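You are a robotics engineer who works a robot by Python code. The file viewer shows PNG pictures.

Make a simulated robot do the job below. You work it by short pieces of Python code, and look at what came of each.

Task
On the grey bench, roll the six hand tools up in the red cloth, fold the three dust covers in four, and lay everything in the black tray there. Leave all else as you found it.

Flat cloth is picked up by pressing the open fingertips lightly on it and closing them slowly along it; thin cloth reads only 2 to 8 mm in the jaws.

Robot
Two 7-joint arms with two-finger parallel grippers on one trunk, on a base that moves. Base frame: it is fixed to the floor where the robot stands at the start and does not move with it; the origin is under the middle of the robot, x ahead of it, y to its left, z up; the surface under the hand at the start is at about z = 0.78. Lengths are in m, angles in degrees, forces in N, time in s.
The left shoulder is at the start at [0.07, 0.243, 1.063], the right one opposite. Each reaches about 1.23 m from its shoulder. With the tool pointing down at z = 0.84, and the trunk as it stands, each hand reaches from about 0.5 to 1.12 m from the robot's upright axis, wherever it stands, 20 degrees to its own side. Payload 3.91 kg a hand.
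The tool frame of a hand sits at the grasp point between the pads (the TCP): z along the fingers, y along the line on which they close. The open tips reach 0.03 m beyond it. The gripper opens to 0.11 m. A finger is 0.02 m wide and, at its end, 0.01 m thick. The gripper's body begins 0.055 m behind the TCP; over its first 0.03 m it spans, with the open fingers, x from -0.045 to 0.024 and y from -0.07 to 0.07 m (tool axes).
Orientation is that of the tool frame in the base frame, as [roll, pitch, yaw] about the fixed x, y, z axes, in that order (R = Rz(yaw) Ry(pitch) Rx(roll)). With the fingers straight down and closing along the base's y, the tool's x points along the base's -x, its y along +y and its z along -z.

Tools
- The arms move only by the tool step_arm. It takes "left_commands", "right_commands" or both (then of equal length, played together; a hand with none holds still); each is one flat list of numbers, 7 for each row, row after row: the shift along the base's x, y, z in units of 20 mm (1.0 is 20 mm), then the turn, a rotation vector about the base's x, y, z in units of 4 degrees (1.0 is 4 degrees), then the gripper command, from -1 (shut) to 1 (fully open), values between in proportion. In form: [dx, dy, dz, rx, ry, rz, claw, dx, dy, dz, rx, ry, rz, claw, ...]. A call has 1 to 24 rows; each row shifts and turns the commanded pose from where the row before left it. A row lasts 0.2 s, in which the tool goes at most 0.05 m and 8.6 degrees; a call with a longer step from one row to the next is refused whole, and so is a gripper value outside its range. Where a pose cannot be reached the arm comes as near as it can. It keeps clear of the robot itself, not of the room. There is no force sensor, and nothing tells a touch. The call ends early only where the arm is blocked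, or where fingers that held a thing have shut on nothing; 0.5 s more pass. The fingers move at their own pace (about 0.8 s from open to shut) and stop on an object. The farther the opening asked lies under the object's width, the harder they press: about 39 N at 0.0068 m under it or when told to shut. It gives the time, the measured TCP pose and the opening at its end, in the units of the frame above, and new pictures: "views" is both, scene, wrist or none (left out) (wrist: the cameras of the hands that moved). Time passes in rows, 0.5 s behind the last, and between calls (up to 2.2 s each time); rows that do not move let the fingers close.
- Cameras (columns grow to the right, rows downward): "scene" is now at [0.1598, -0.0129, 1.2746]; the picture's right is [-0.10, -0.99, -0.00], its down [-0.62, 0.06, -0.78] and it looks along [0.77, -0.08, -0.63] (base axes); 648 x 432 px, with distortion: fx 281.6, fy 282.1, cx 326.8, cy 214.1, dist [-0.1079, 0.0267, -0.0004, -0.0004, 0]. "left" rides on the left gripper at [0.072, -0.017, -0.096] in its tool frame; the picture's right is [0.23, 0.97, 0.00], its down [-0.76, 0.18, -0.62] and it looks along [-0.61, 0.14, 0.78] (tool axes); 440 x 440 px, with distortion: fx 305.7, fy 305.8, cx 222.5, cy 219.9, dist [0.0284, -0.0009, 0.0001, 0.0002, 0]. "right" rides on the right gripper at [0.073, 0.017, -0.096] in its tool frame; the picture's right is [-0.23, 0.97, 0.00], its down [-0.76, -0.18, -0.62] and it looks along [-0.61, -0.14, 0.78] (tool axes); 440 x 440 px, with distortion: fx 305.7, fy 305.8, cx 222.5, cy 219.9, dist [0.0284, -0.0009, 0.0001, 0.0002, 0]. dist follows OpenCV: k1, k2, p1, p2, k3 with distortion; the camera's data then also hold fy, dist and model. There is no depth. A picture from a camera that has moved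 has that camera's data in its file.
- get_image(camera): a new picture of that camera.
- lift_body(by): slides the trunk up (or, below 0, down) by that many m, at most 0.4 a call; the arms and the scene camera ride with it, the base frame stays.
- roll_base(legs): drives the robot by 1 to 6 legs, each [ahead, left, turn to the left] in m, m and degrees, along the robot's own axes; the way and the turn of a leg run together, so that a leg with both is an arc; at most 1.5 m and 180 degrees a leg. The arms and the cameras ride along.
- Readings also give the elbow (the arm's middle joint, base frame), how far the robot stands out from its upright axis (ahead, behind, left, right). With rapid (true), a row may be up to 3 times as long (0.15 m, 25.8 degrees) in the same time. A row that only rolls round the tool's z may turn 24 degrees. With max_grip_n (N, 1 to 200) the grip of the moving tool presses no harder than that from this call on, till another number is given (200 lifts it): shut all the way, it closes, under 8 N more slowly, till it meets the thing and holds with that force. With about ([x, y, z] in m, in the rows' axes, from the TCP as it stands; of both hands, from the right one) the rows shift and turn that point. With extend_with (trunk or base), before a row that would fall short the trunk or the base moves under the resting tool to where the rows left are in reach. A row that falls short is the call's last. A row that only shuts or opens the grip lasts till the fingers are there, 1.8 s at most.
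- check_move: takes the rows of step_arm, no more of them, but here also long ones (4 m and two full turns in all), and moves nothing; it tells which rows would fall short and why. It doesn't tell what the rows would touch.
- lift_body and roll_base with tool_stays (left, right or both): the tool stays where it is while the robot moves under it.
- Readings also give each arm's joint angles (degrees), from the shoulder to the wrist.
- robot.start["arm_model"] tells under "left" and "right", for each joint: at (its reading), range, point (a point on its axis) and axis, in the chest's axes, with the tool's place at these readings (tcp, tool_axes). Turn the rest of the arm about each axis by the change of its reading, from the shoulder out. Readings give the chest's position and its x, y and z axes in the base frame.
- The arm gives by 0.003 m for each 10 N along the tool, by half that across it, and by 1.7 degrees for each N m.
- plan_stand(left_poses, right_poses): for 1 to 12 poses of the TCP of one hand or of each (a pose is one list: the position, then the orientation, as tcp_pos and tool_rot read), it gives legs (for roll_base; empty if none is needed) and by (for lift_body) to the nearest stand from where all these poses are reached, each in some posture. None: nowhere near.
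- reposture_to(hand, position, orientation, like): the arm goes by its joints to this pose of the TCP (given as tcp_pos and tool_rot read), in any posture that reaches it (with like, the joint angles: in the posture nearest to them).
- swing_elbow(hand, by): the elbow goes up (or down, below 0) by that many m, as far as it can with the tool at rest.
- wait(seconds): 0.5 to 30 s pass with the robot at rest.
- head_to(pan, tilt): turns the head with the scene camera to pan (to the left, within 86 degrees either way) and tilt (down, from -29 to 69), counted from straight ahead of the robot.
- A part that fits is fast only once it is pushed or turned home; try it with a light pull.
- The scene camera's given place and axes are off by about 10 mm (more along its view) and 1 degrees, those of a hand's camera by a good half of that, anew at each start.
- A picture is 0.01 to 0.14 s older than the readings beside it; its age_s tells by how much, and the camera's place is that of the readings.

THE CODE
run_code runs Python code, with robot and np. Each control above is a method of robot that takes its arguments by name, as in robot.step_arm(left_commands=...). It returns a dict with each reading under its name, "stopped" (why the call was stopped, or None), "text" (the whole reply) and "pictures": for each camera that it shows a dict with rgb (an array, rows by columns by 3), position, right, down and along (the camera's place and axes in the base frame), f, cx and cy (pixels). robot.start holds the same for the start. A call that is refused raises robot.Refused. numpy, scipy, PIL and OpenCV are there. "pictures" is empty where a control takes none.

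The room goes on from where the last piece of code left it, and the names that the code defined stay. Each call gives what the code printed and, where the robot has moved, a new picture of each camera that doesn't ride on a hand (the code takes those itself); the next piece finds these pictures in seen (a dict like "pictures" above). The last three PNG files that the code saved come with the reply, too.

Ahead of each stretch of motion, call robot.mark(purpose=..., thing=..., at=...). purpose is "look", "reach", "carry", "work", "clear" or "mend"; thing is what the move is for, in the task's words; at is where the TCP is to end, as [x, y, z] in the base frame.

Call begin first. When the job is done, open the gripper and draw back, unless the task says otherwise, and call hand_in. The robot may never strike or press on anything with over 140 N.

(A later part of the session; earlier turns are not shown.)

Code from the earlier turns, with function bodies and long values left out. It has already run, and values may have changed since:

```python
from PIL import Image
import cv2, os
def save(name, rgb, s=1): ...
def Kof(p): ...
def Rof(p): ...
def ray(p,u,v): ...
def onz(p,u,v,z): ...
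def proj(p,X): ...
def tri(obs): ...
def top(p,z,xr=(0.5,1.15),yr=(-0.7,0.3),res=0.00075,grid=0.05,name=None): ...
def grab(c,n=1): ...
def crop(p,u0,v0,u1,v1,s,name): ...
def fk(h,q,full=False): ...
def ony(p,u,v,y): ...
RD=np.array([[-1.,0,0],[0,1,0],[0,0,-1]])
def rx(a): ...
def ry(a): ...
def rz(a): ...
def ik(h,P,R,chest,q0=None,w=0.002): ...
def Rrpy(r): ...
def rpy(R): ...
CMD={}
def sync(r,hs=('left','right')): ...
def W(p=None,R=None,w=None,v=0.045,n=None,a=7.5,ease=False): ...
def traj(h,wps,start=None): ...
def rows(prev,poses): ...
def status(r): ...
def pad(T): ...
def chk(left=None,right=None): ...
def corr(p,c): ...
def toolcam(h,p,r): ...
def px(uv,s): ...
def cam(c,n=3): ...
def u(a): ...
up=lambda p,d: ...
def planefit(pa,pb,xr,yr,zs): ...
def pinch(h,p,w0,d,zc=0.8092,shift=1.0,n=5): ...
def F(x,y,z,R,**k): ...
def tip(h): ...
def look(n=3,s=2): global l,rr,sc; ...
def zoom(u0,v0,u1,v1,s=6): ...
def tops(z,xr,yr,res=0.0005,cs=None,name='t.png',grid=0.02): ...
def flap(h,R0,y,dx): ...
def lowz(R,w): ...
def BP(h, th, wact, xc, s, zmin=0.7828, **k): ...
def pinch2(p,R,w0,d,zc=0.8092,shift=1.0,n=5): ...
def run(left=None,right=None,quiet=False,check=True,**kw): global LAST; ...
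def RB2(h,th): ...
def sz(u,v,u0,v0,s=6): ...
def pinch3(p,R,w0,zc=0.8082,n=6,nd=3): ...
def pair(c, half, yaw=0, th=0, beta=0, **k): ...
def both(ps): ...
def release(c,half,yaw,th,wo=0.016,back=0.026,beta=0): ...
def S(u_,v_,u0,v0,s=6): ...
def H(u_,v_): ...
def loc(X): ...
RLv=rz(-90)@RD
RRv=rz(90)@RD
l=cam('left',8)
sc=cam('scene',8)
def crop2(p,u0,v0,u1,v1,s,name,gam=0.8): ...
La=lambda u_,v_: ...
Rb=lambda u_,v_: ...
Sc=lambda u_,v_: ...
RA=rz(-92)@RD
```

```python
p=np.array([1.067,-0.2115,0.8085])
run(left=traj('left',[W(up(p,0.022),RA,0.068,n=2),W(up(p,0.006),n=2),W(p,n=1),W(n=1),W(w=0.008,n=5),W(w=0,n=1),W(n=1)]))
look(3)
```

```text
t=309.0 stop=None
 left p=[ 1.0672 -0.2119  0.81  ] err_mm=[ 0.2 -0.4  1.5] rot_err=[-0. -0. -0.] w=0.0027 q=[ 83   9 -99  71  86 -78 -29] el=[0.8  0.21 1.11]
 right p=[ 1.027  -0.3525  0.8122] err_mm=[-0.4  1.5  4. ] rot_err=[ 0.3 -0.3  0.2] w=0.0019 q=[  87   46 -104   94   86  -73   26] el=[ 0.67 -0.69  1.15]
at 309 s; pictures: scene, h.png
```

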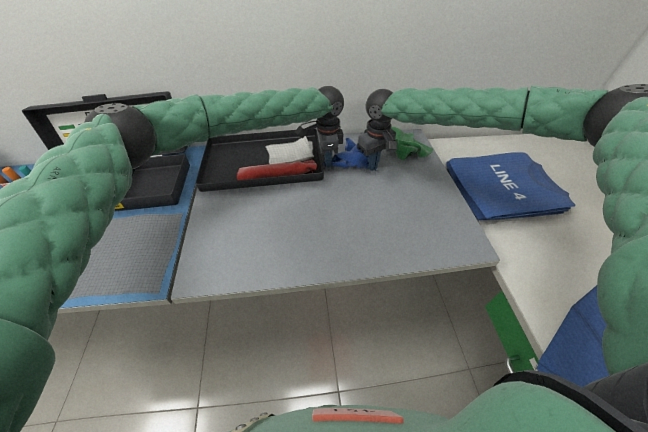

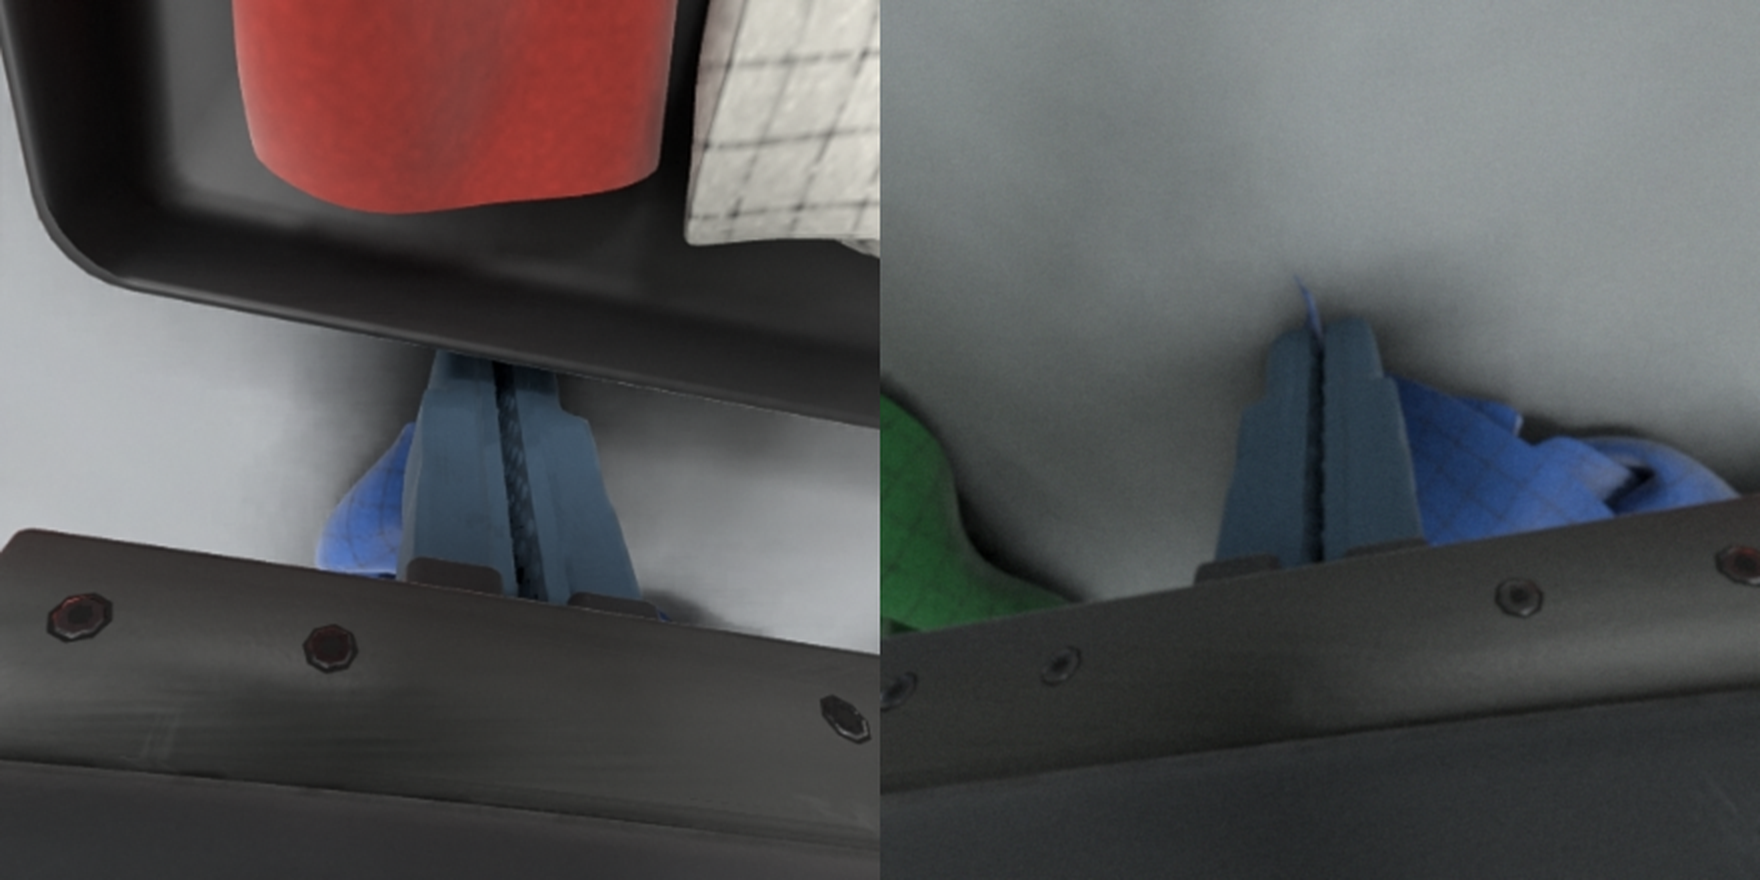

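```python
robot.mark(purpose='work',thing='blue dust cover',at=[0.86,-0.17,1.13])
L_=traj('left',[F(1.066,-0.216,0.81,RLv,n=2),F(1.03,-0.21,0.92,RLv,n=4),F(0.95,-0.19,1.04,RLv,n=5),F(0.87,-0.175,1.10,RLv,n=4)])
R_=traj('right',[F(1.027,-0.354,0.81,rz(30)@RD,n=2),F(1.015,-0.36,0.92,rz(58)@RD,n=4),F(0.95,-0.365,1.04,RRv,n=5),F(0.87,-0.365,1.10,RRv,n=4)])
run(left=L_,right=R_)
look(3); zoom(300,40,520,260,4)
```

```text
t=312.5 stop=None
 left p=[ 0.8684 -0.1766  1.129 ] err_mm=[-1.6 -1.6 -1. ] rot_err=[-0.2 -0.2  0.2] w=0.0027 q=[102  21 -88 105 102 -93  -5] el=[0.78 0.32 1.29]
 right p=[ 0.8682 -0.3637  1.1298] err_mm=[-1.8  1.3 -0.2] rot_err=[ 0.4 -0.1  0.2] w=0.0019 q=[107  59 -94 117 102 -95 -32] el=[ 0.57 -0.77  1.27]
at 316 s; pictures: scene, h.png, z.png
```

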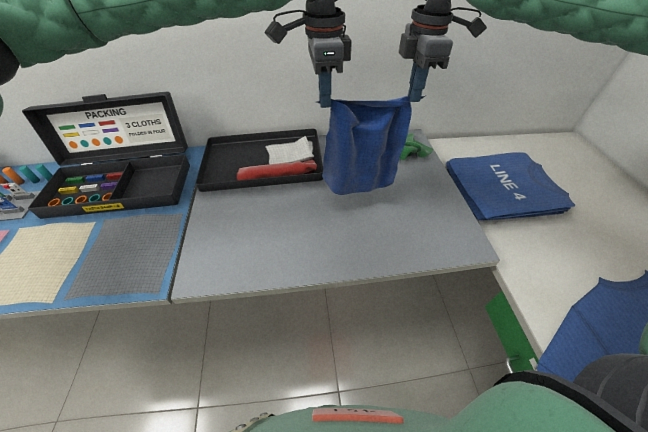

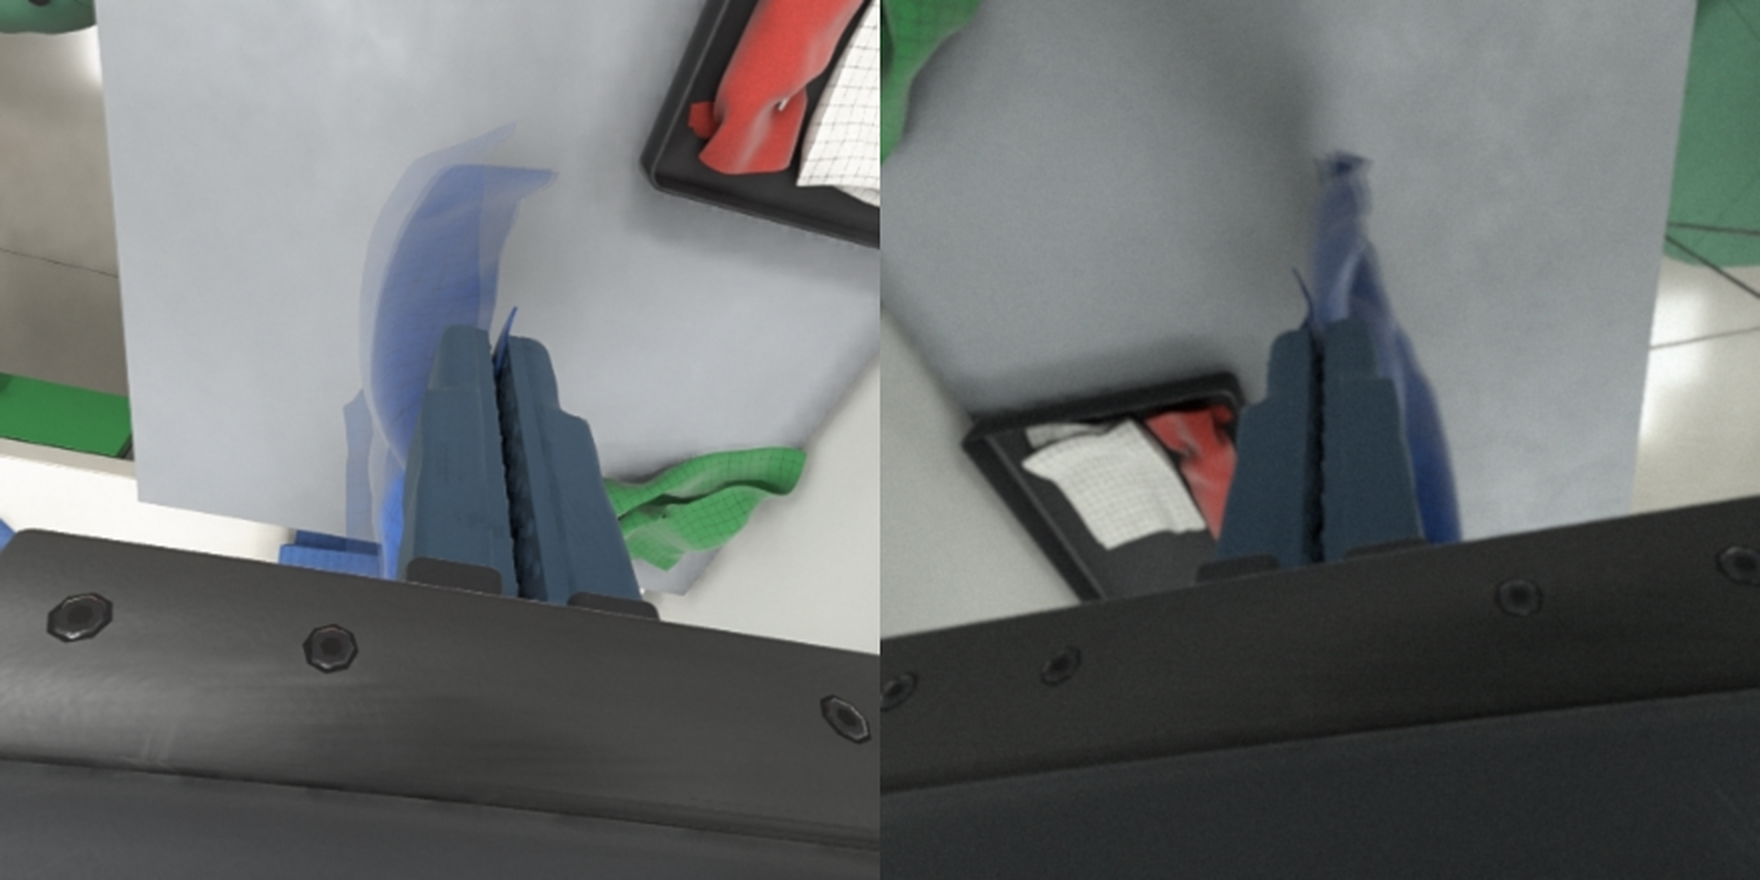

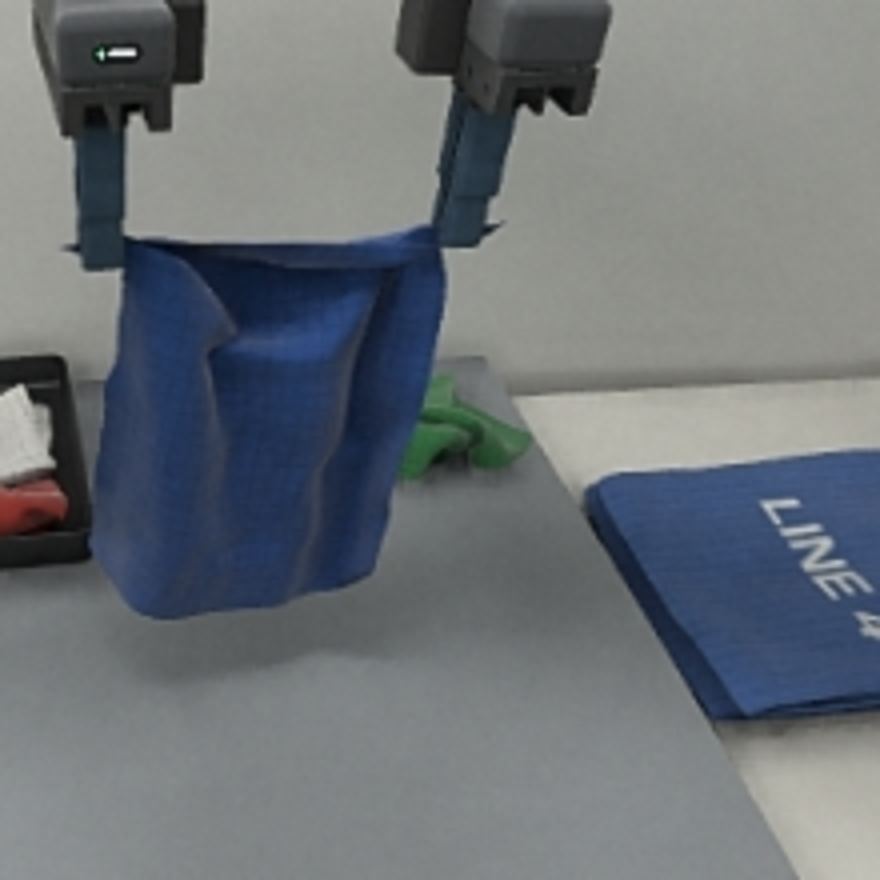

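```python
look(2); sc=cam('scene',4)
crop2(sc,310,80,435,205,9,'c.png',gam=0.6)
```

```text
at 316 s; pictures: h.png, c.png
```

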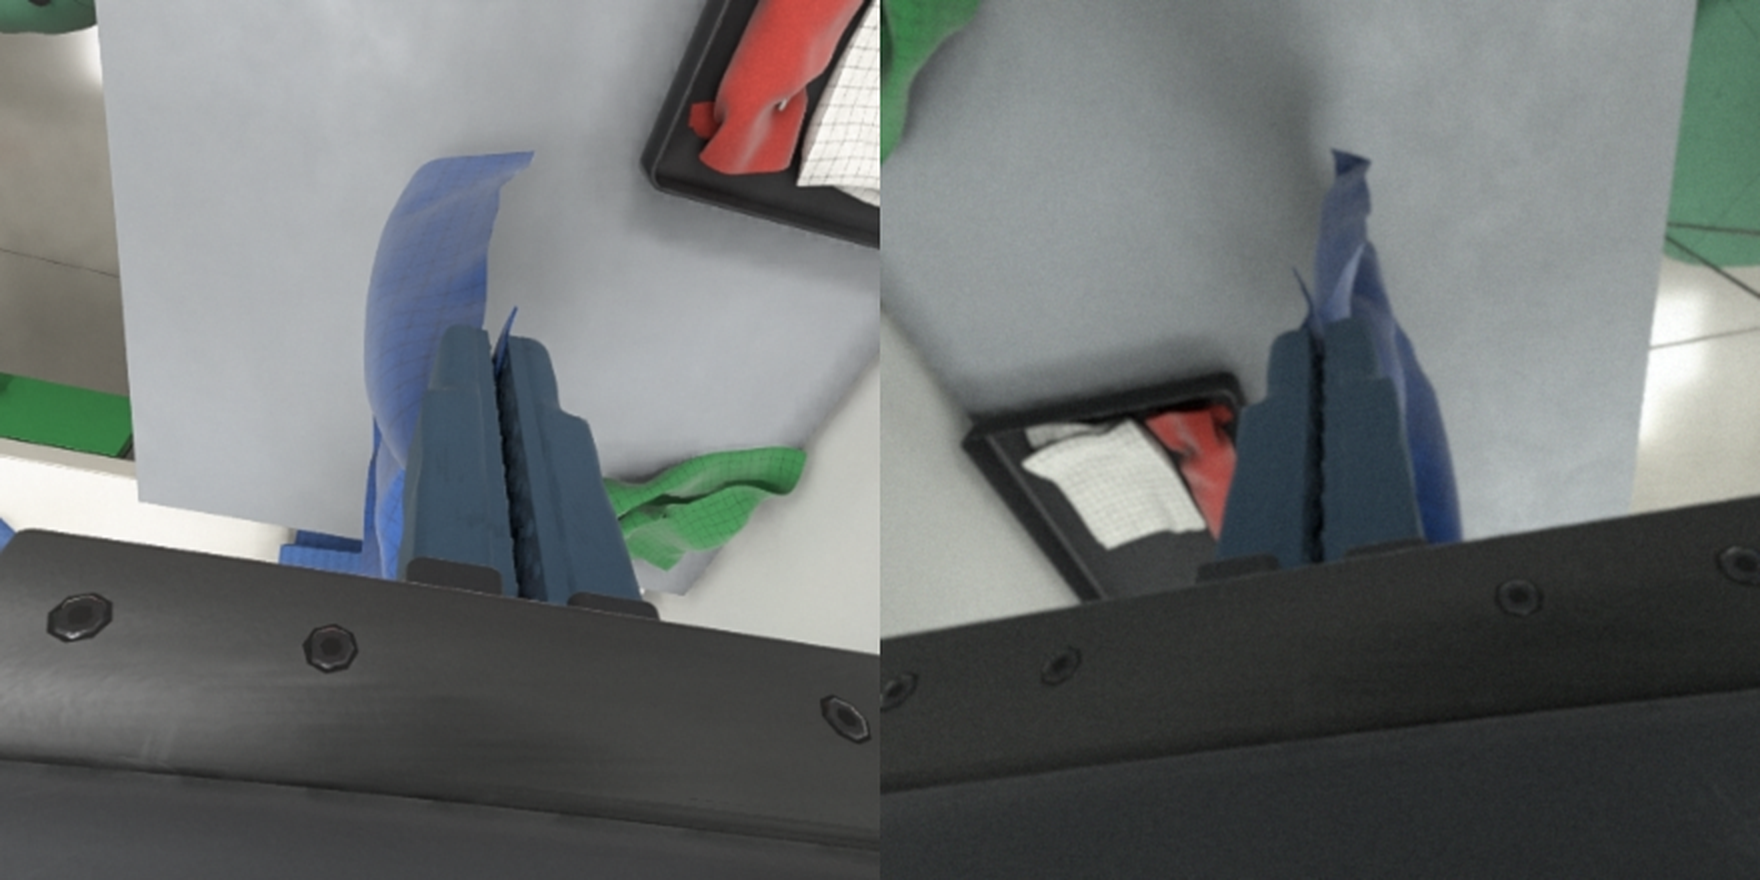

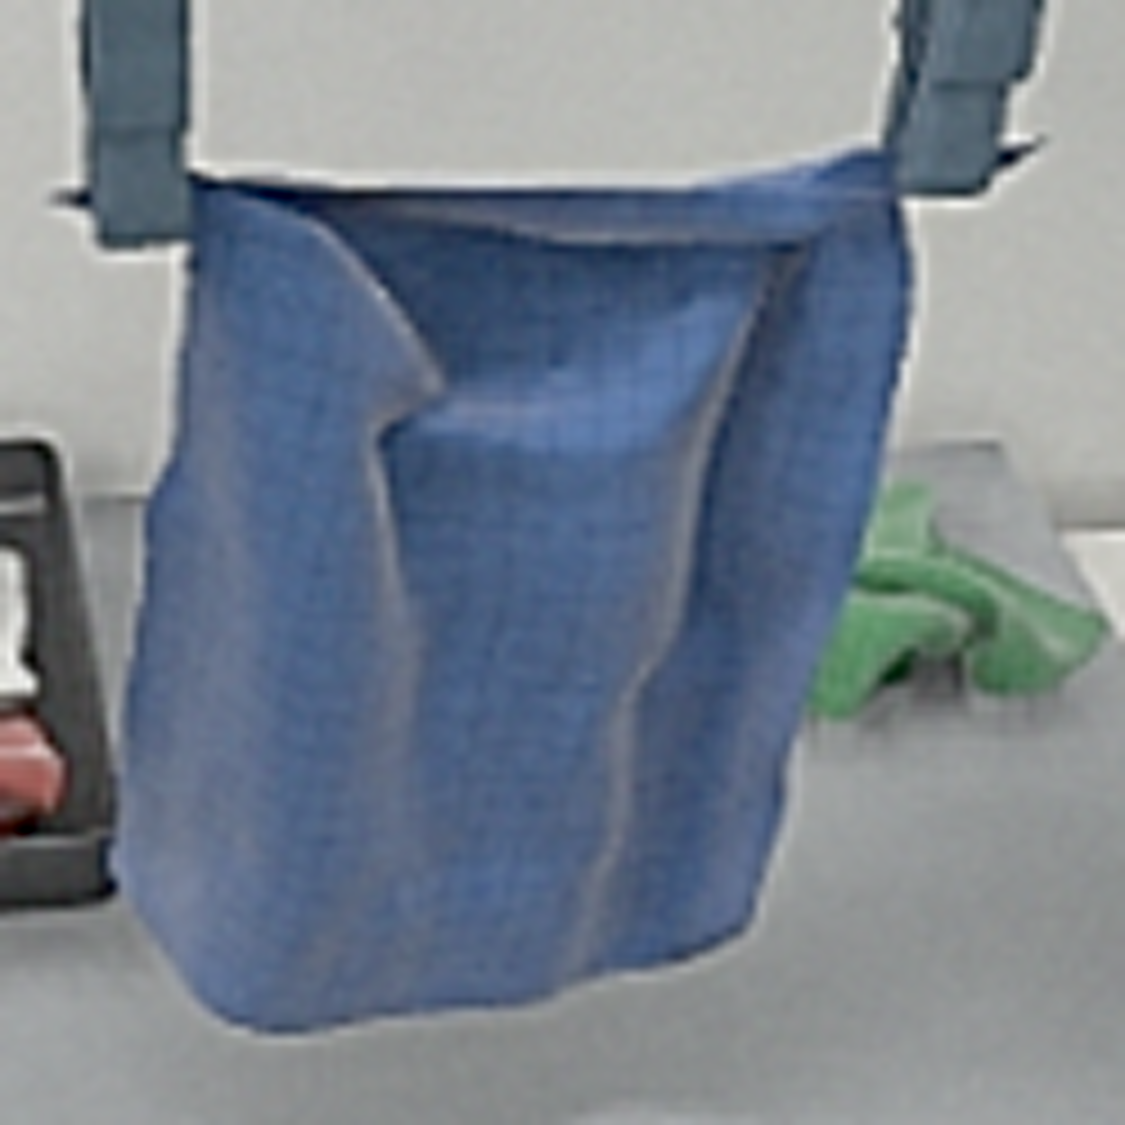

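```python
Sc=lambda u_,v_:(sc,*S(u_,v_,310,80,9))
for nm,ob in [('LB',[H(533,152),Sc(122,830)]),('LB2',[H(533,152),Sc(120,770)]),('LBb',[H(430,160),Sc(200,1000)]),('RB',[H(1332,150),Sc(785,800)]),('RB2',[H(1370,160),Sc(750,925)]),('tipL',[H(515,307),Sc(50,198)]),('tipR',[H(1295,268),Sc(1045,138)])]:
    X,res=tri(ob); print(nm,X.round(4),np.round(res,4))
def onx(p,u_,v_,x):
    d=ray(p,u_,v_); o=np.array(p['position']); return o+d*(x-o[0])/d[0]
for q in [(195,175),(360,192),(550,190),(700,188),(870,150),(560,242),(280,1032),(520,1000),(750,925)]:
    print(q,onx(*Sc(*q),0.87).round(3))
```

```text
LB [ 0.9005 -0.1722  0.893 ] [0.0025 0.0025]
LB2 [ 0.8963 -0.1694  0.9182] [0.0046 0.0046]
LBb [ 0.8514 -0.1902  0.8706] [0.0002 0.0002]
RB [ 0.8672 -0.3629  0.9086] [0.0024 0.0024]
RB2 [ 0.8484 -0.349   0.8811] [0.0002 0.0002]
tipL [ 0.8693 -0.1575  1.1047] [0.0002 0.0002]
tipR [ 0.8697 -0.3903  1.1044] [0.0005 0.0005]
(195, 175) [ 0.87  -0.19   1.107]
(360, 192) [ 0.87  -0.227  1.1  ]
(550, 190) [ 0.87  -0.272  1.098]
(700, 188) [ 0.87  -0.307  1.096]
(870, 150) [ 0.87  -0.347  1.104]
(560, 242) [ 0.87  -0.275  1.085]
(280, 1032) [ 0.87  -0.217  0.835]
(520, 1000) [ 0.87  -0.291  0.838]
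(750, 925) [ 0.87 -0.36  0.86]
at 316 s; pictures: none, as the robot has not moved
```

```python
run(**both([pair([0.93,-0.285,1.065],0.105,0,0,n=6)]))
robot.wait(seconds=1.0)
look(2); sc=cam('scene',4)
crop2(sc,305,80,430,205,9,'c.png',gam=0.6)
```

```text
t=317.3 stop=None
 left p=[ 0.9297 -0.181   1.093 ] err_mm=[-0.3 -1.  -2. ] rot_err=[-0.1 -0.   0.2] w=0.0024 q=[ 99  19 -90  98  99 -92 -11] el=[0.78 0.3  1.27]
 right p=[ 0.9295 -0.3892  1.0937] err_mm=[-0.5  0.8 -1.3] rot_err=[0.1 0.2 0.1] w=0.0019 q=[104  58 -95 110  99 -93 -38] el=[ 0.58 -0.76  1.26]
at 321 s; pictures: scene, h.png, c.png
```

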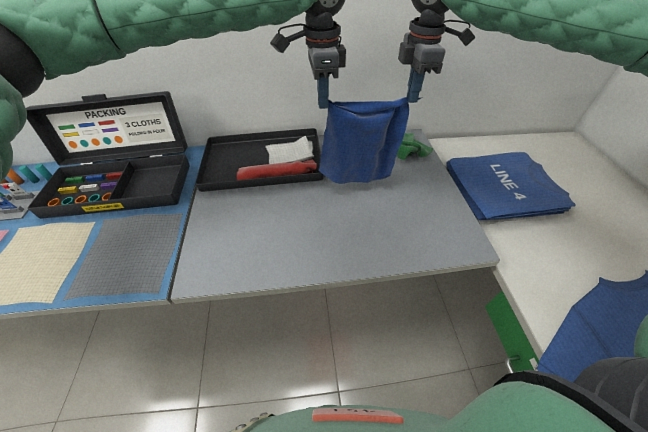

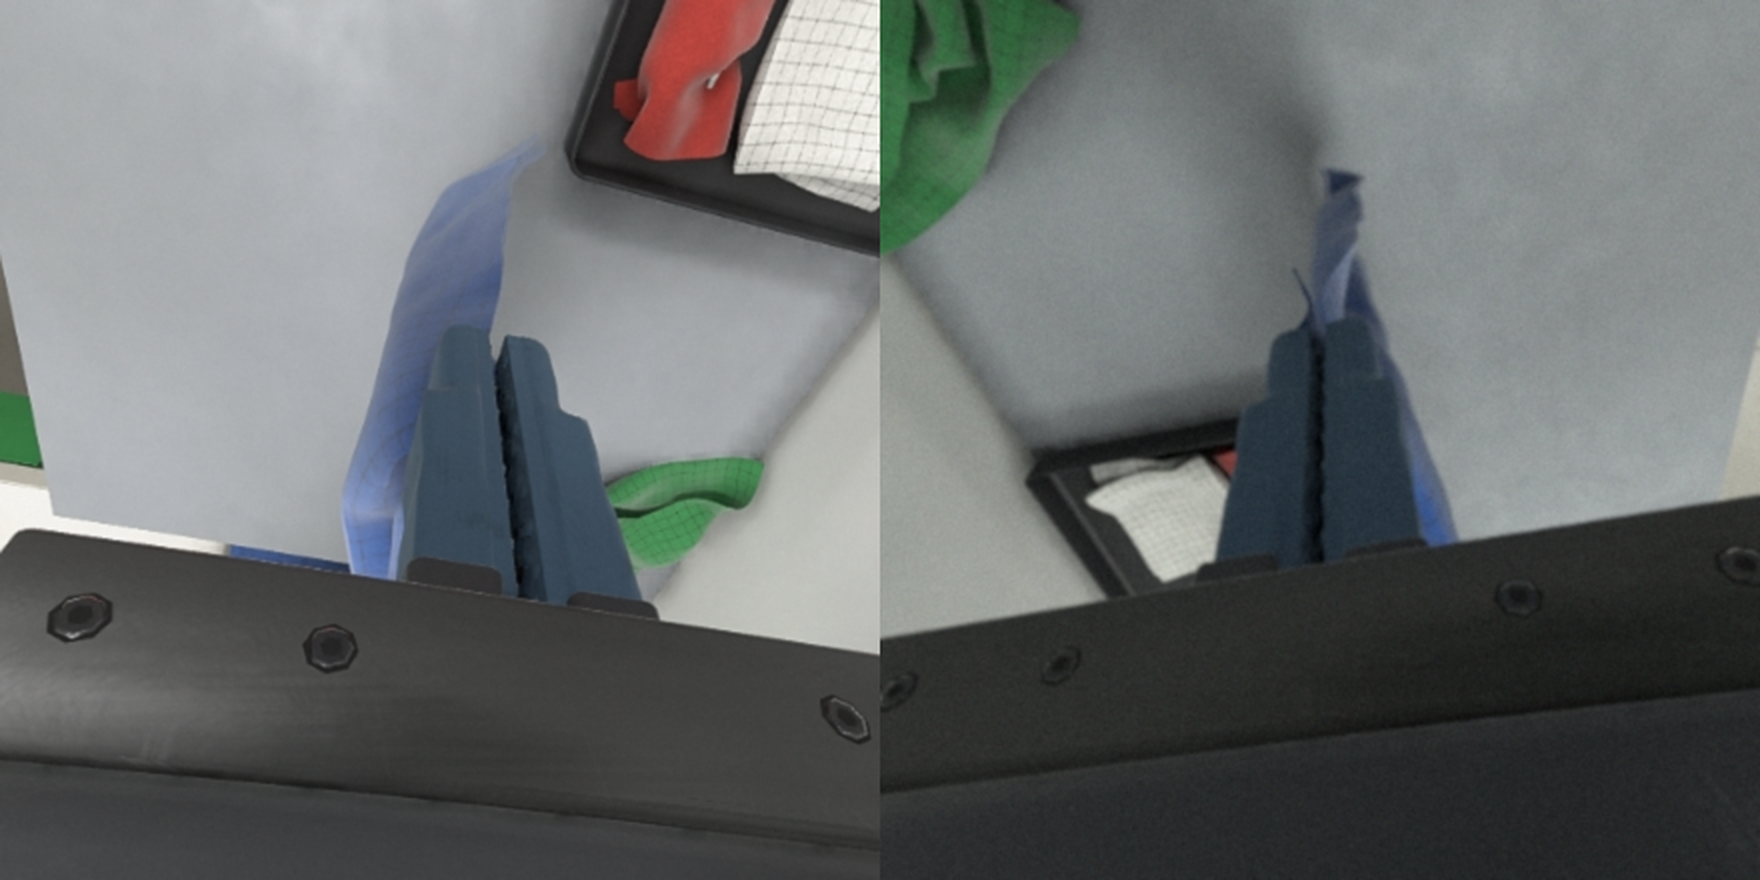

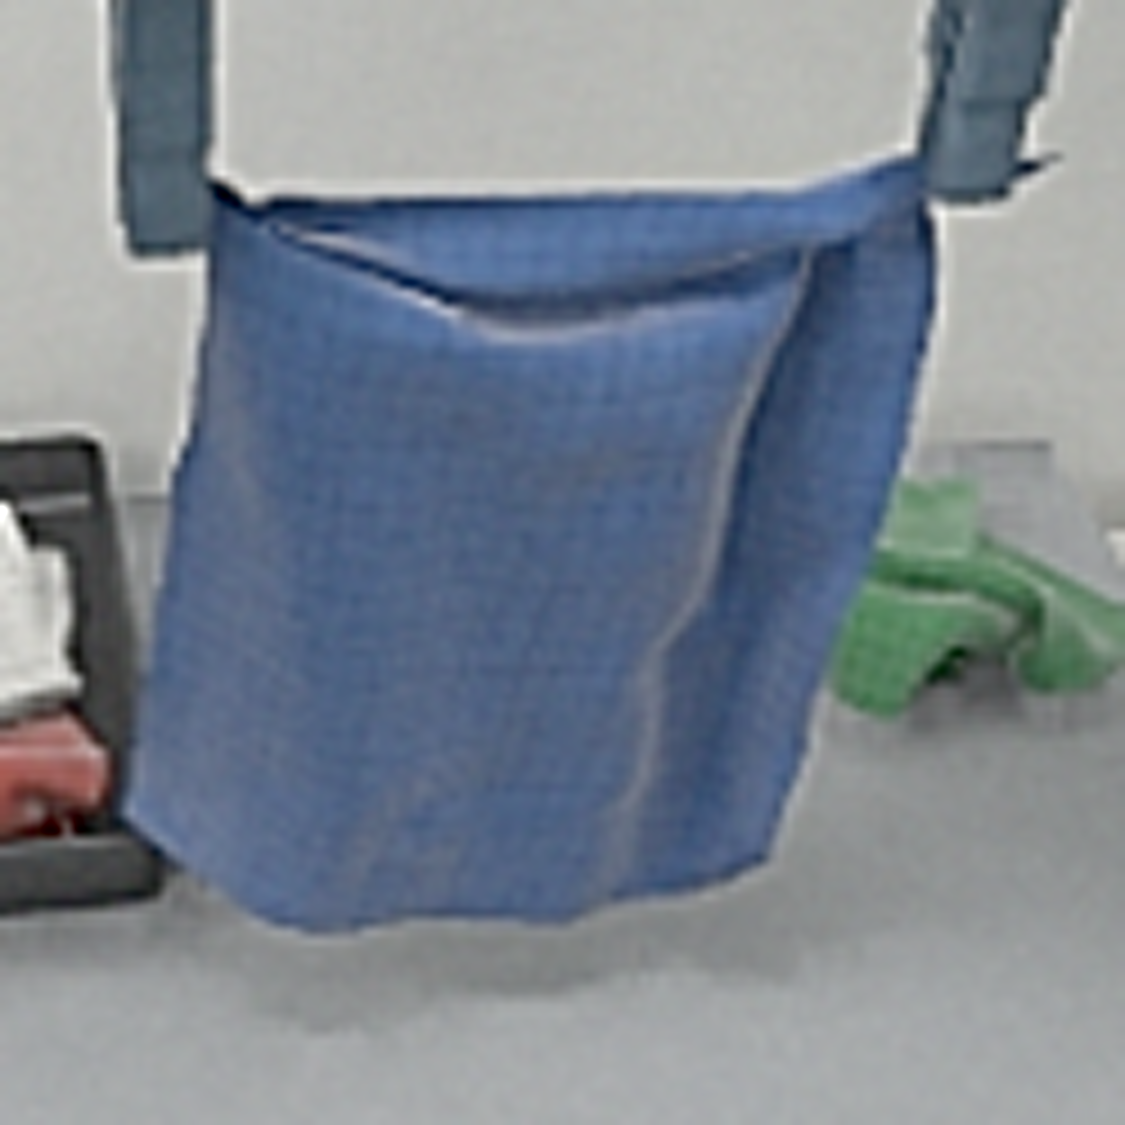

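```python
robot.mark(purpose='work',thing='blue dust cover',at=[0.69,-0.2,0.815])
def spread(x,z,half,g,yc=-0.30,th=0,**k):
    return {'left':F(x,yc+half,z,ry(th)@rz(-90+g)@RD,**k),'right':F(x,yc-half,z,ry(th)@rz(90-g)@RD,**k)}
ps=[spread(0.955,1.04,0.103,0,n=2),spread(0.935,1.012,0.103,3,n=2),spread(0.885,0.98,0.103,10,n=2),spread(0.82,0.92,0.103,20,n=3),spread(0.76,0.85,0.1025,32,n=3),spread(0.715,0.803,0.102,42,n=3),spread(0.688,0.787,0.102,45,n=2)]
run(**both(ps))
look(3); top(sc,0.783,(0.62,1.05),(-0.5,-0.1),res=0.0005,grid=0.05,name='t.png');
```

```text
t=324.6 stop=None
 left p=[ 0.6873 -0.1983  0.816 ] err_mm=[-0.7 -0.3 -1. ] rot_err=[-0.  -0.3 -0.1] w=0.0027 q=[  83   17 -104  122   74  -80   62] el=[0.79 0.28 1.11]
 right p=[ 0.6865 -0.4003  0.8163] err_mm=[-1.5  1.7 -0.7] rot_err=[-0.   0.3  0.2] w=0.0019 q=[  85   72 -109  137   70  -75   23] el=[ 0.47 -0.83  1.15]
at 325 s; pictures: scene, h.png, t.png
```

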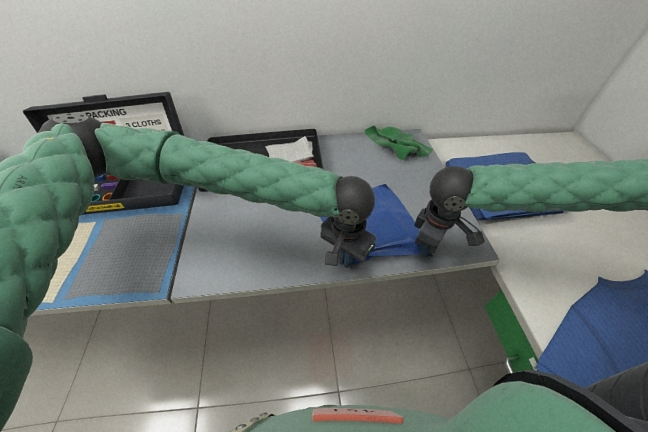

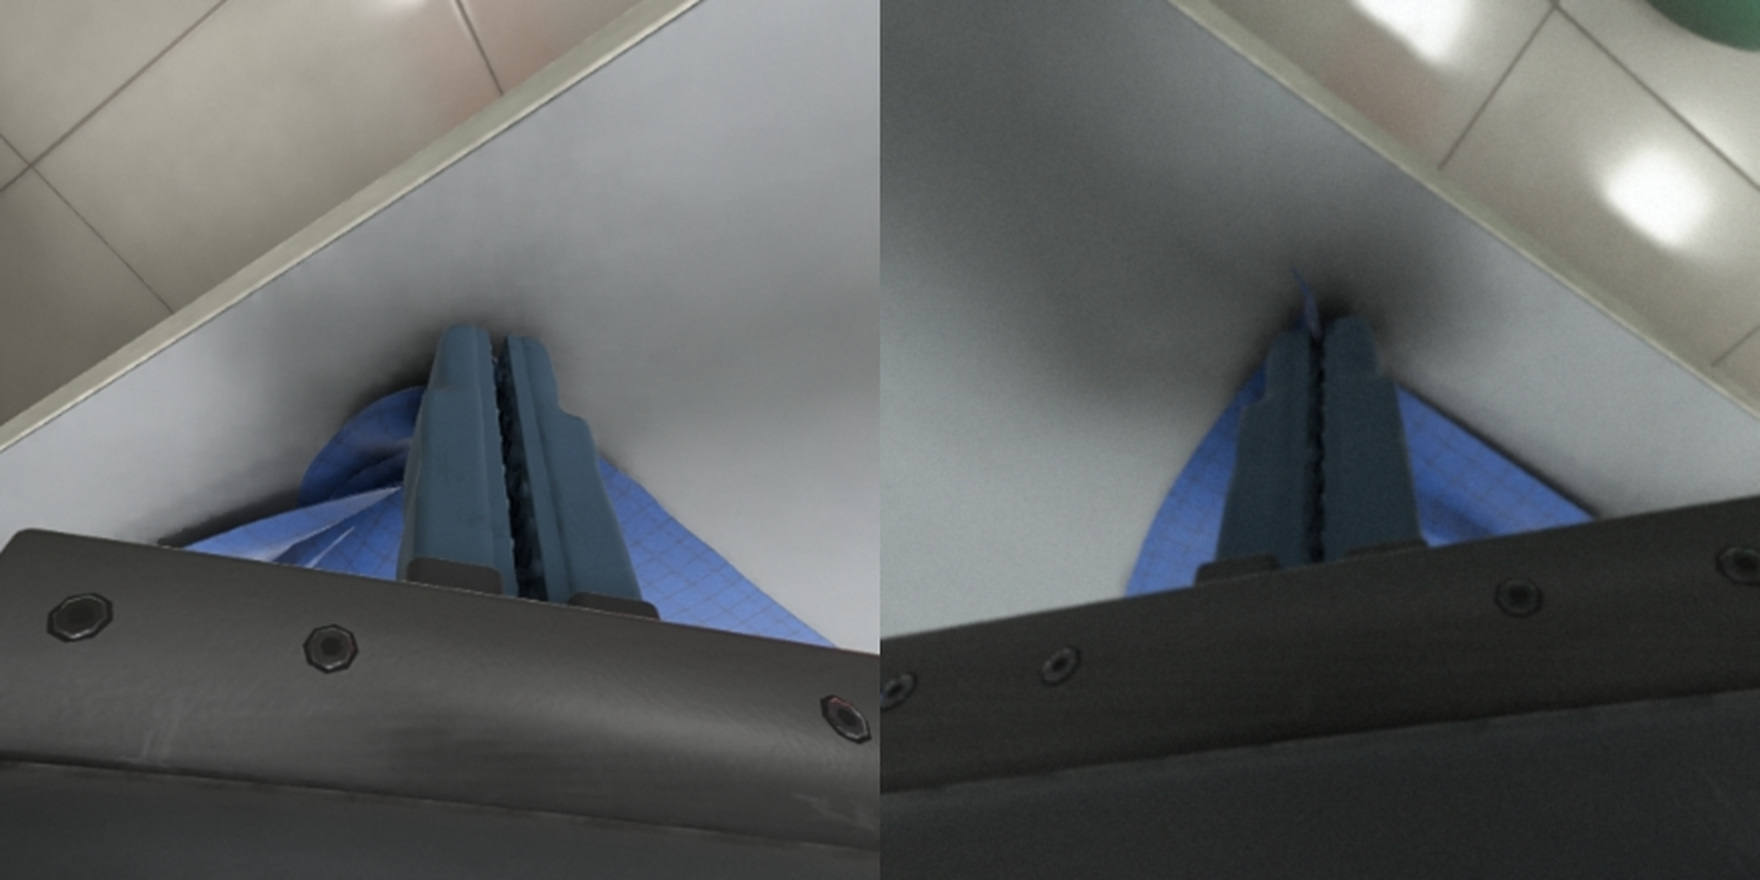

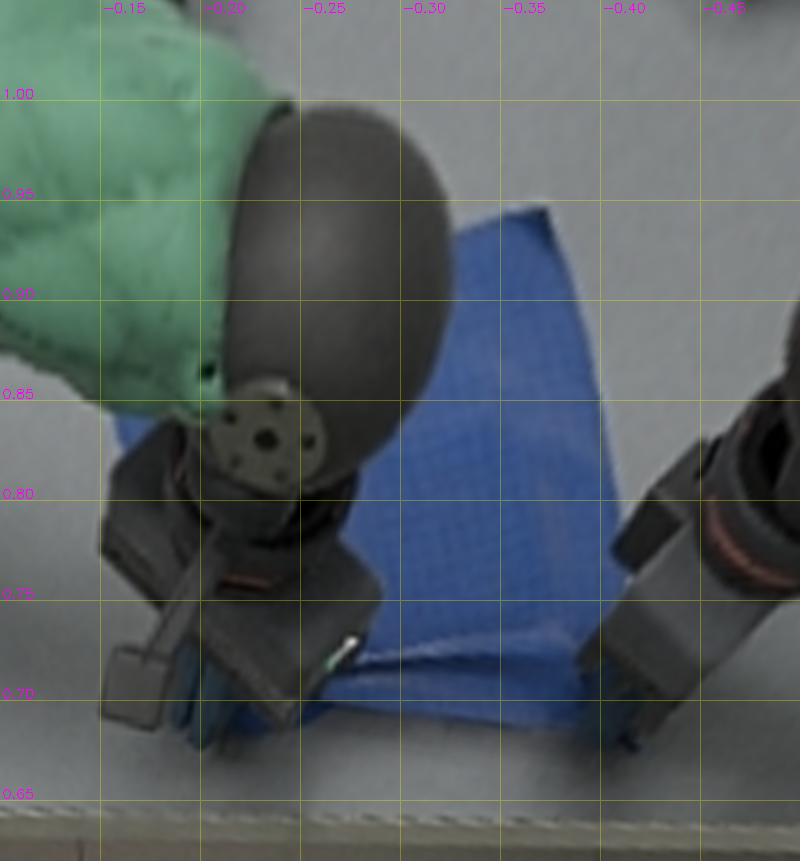

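```python
robot.mark(purpose='clear',thing='blue dust cover',at=[0.76,-0.17,0.92])
ps=[spread(0.686,0.787,0.104,45,w=0.03,n=1),spread(0.68,0.83,0.112,45,w=0.04,n=2)]
T={h:traj(h,[p[h] for p in ps]+[q]) for h,q in (('left',F(0.755,-0.175,0.89,rz(-78)@RD,w=0.06,n=5)),('right',F(0.795,-0.395,0.89,rz(95)@RD,w=0.06,n=7)))}
run(**T)
look(3); tops(0.783,(0.64,1.0),(-0.46,-0.10),res=0.0006,grid=0.05)
```

```text
t=327.0 stop=None
 left p=[ 0.7547 -0.1754  0.9181] err_mm=[-0.3 -0.4 -1.9] rot_err=[-0.  0. -0.] w=0.0594 q=[ 91  21 -99 120  86 -82  21] el=[0.79 0.32 1.19]
 right p=[ 0.7944 -0.3936  0.9195] err_mm=[-0.6  1.4 -0.5] rot_err=[0.2 0.4 0.3] w=0.0597 q=[  94   67 -103  128   85  -82  -34] el=[ 0.52 -0.81  1.19]
at 327 s; pictures: scene, h.png, t.png
```

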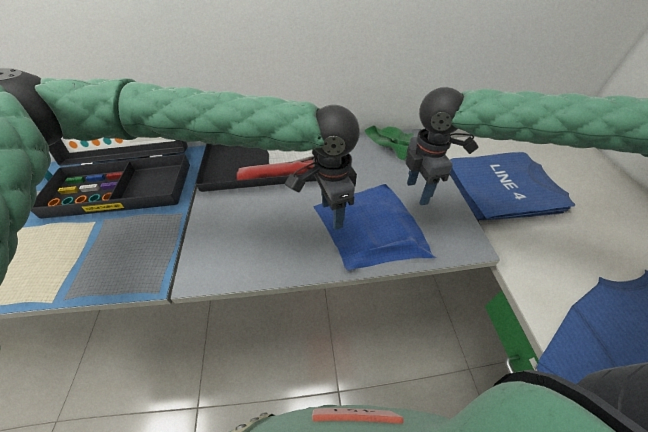

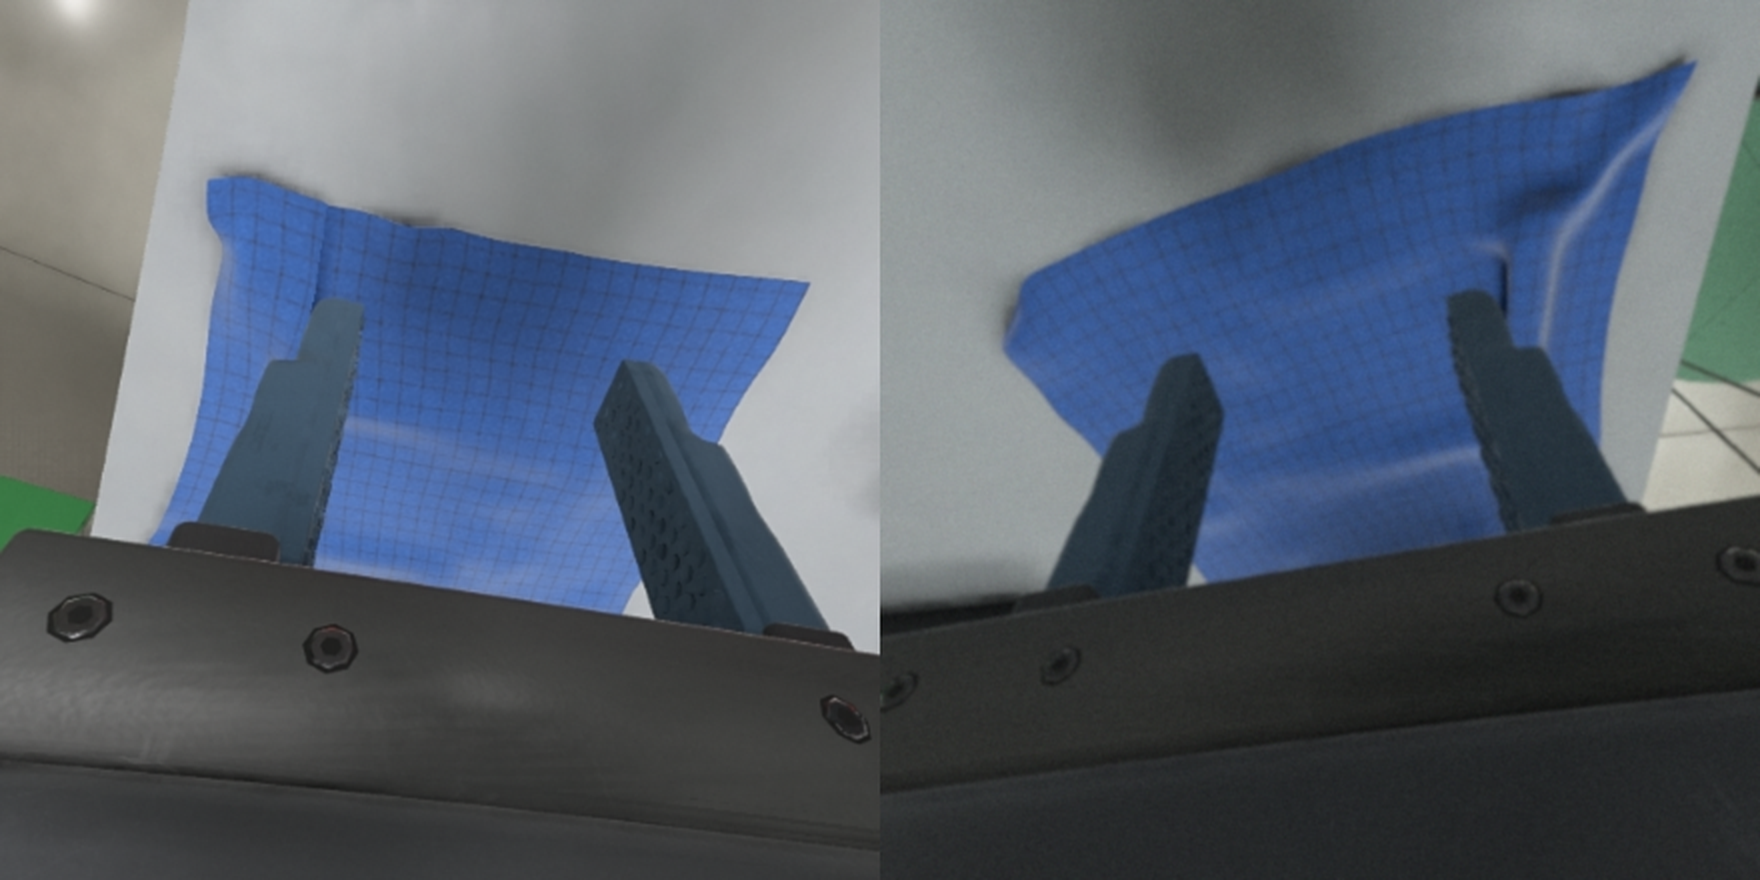

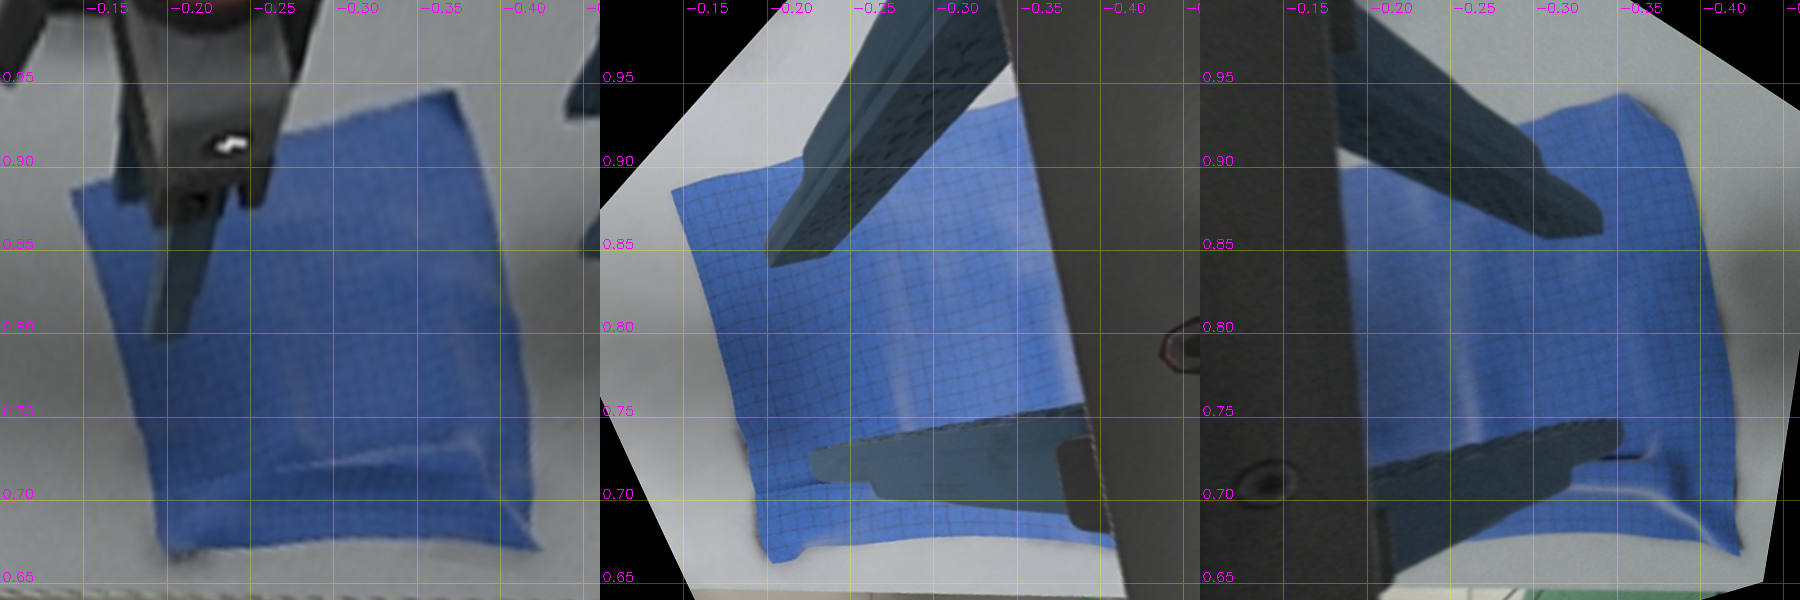

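```python
l=cam('left',6); rr=cam('right',6)
a_=top(l,0.782,(0.65,0.96),(-0.27,-0.12),res=0.00025,grid=0.05); b_=top(rr,0.782,(0.65,0.96),(-0.44,-0.29),res=0.00025,grid=0.05)
im=np.hstack([a_,b_]).astype(np.float32); bl=cv2.GaussianBlur(im,(0,0),6); im=np.clip(im+1.5*(im-bl),0,255).astype(np.uint8)
Image.fromarray(im).save('t.png')
crop2(rr,50,110,130,200,10,'b.png'); crop2(sc,365,172,405,202,20,'c.png')
```

```text
at 327 s; pictures: t.png, b.png, c.png
```

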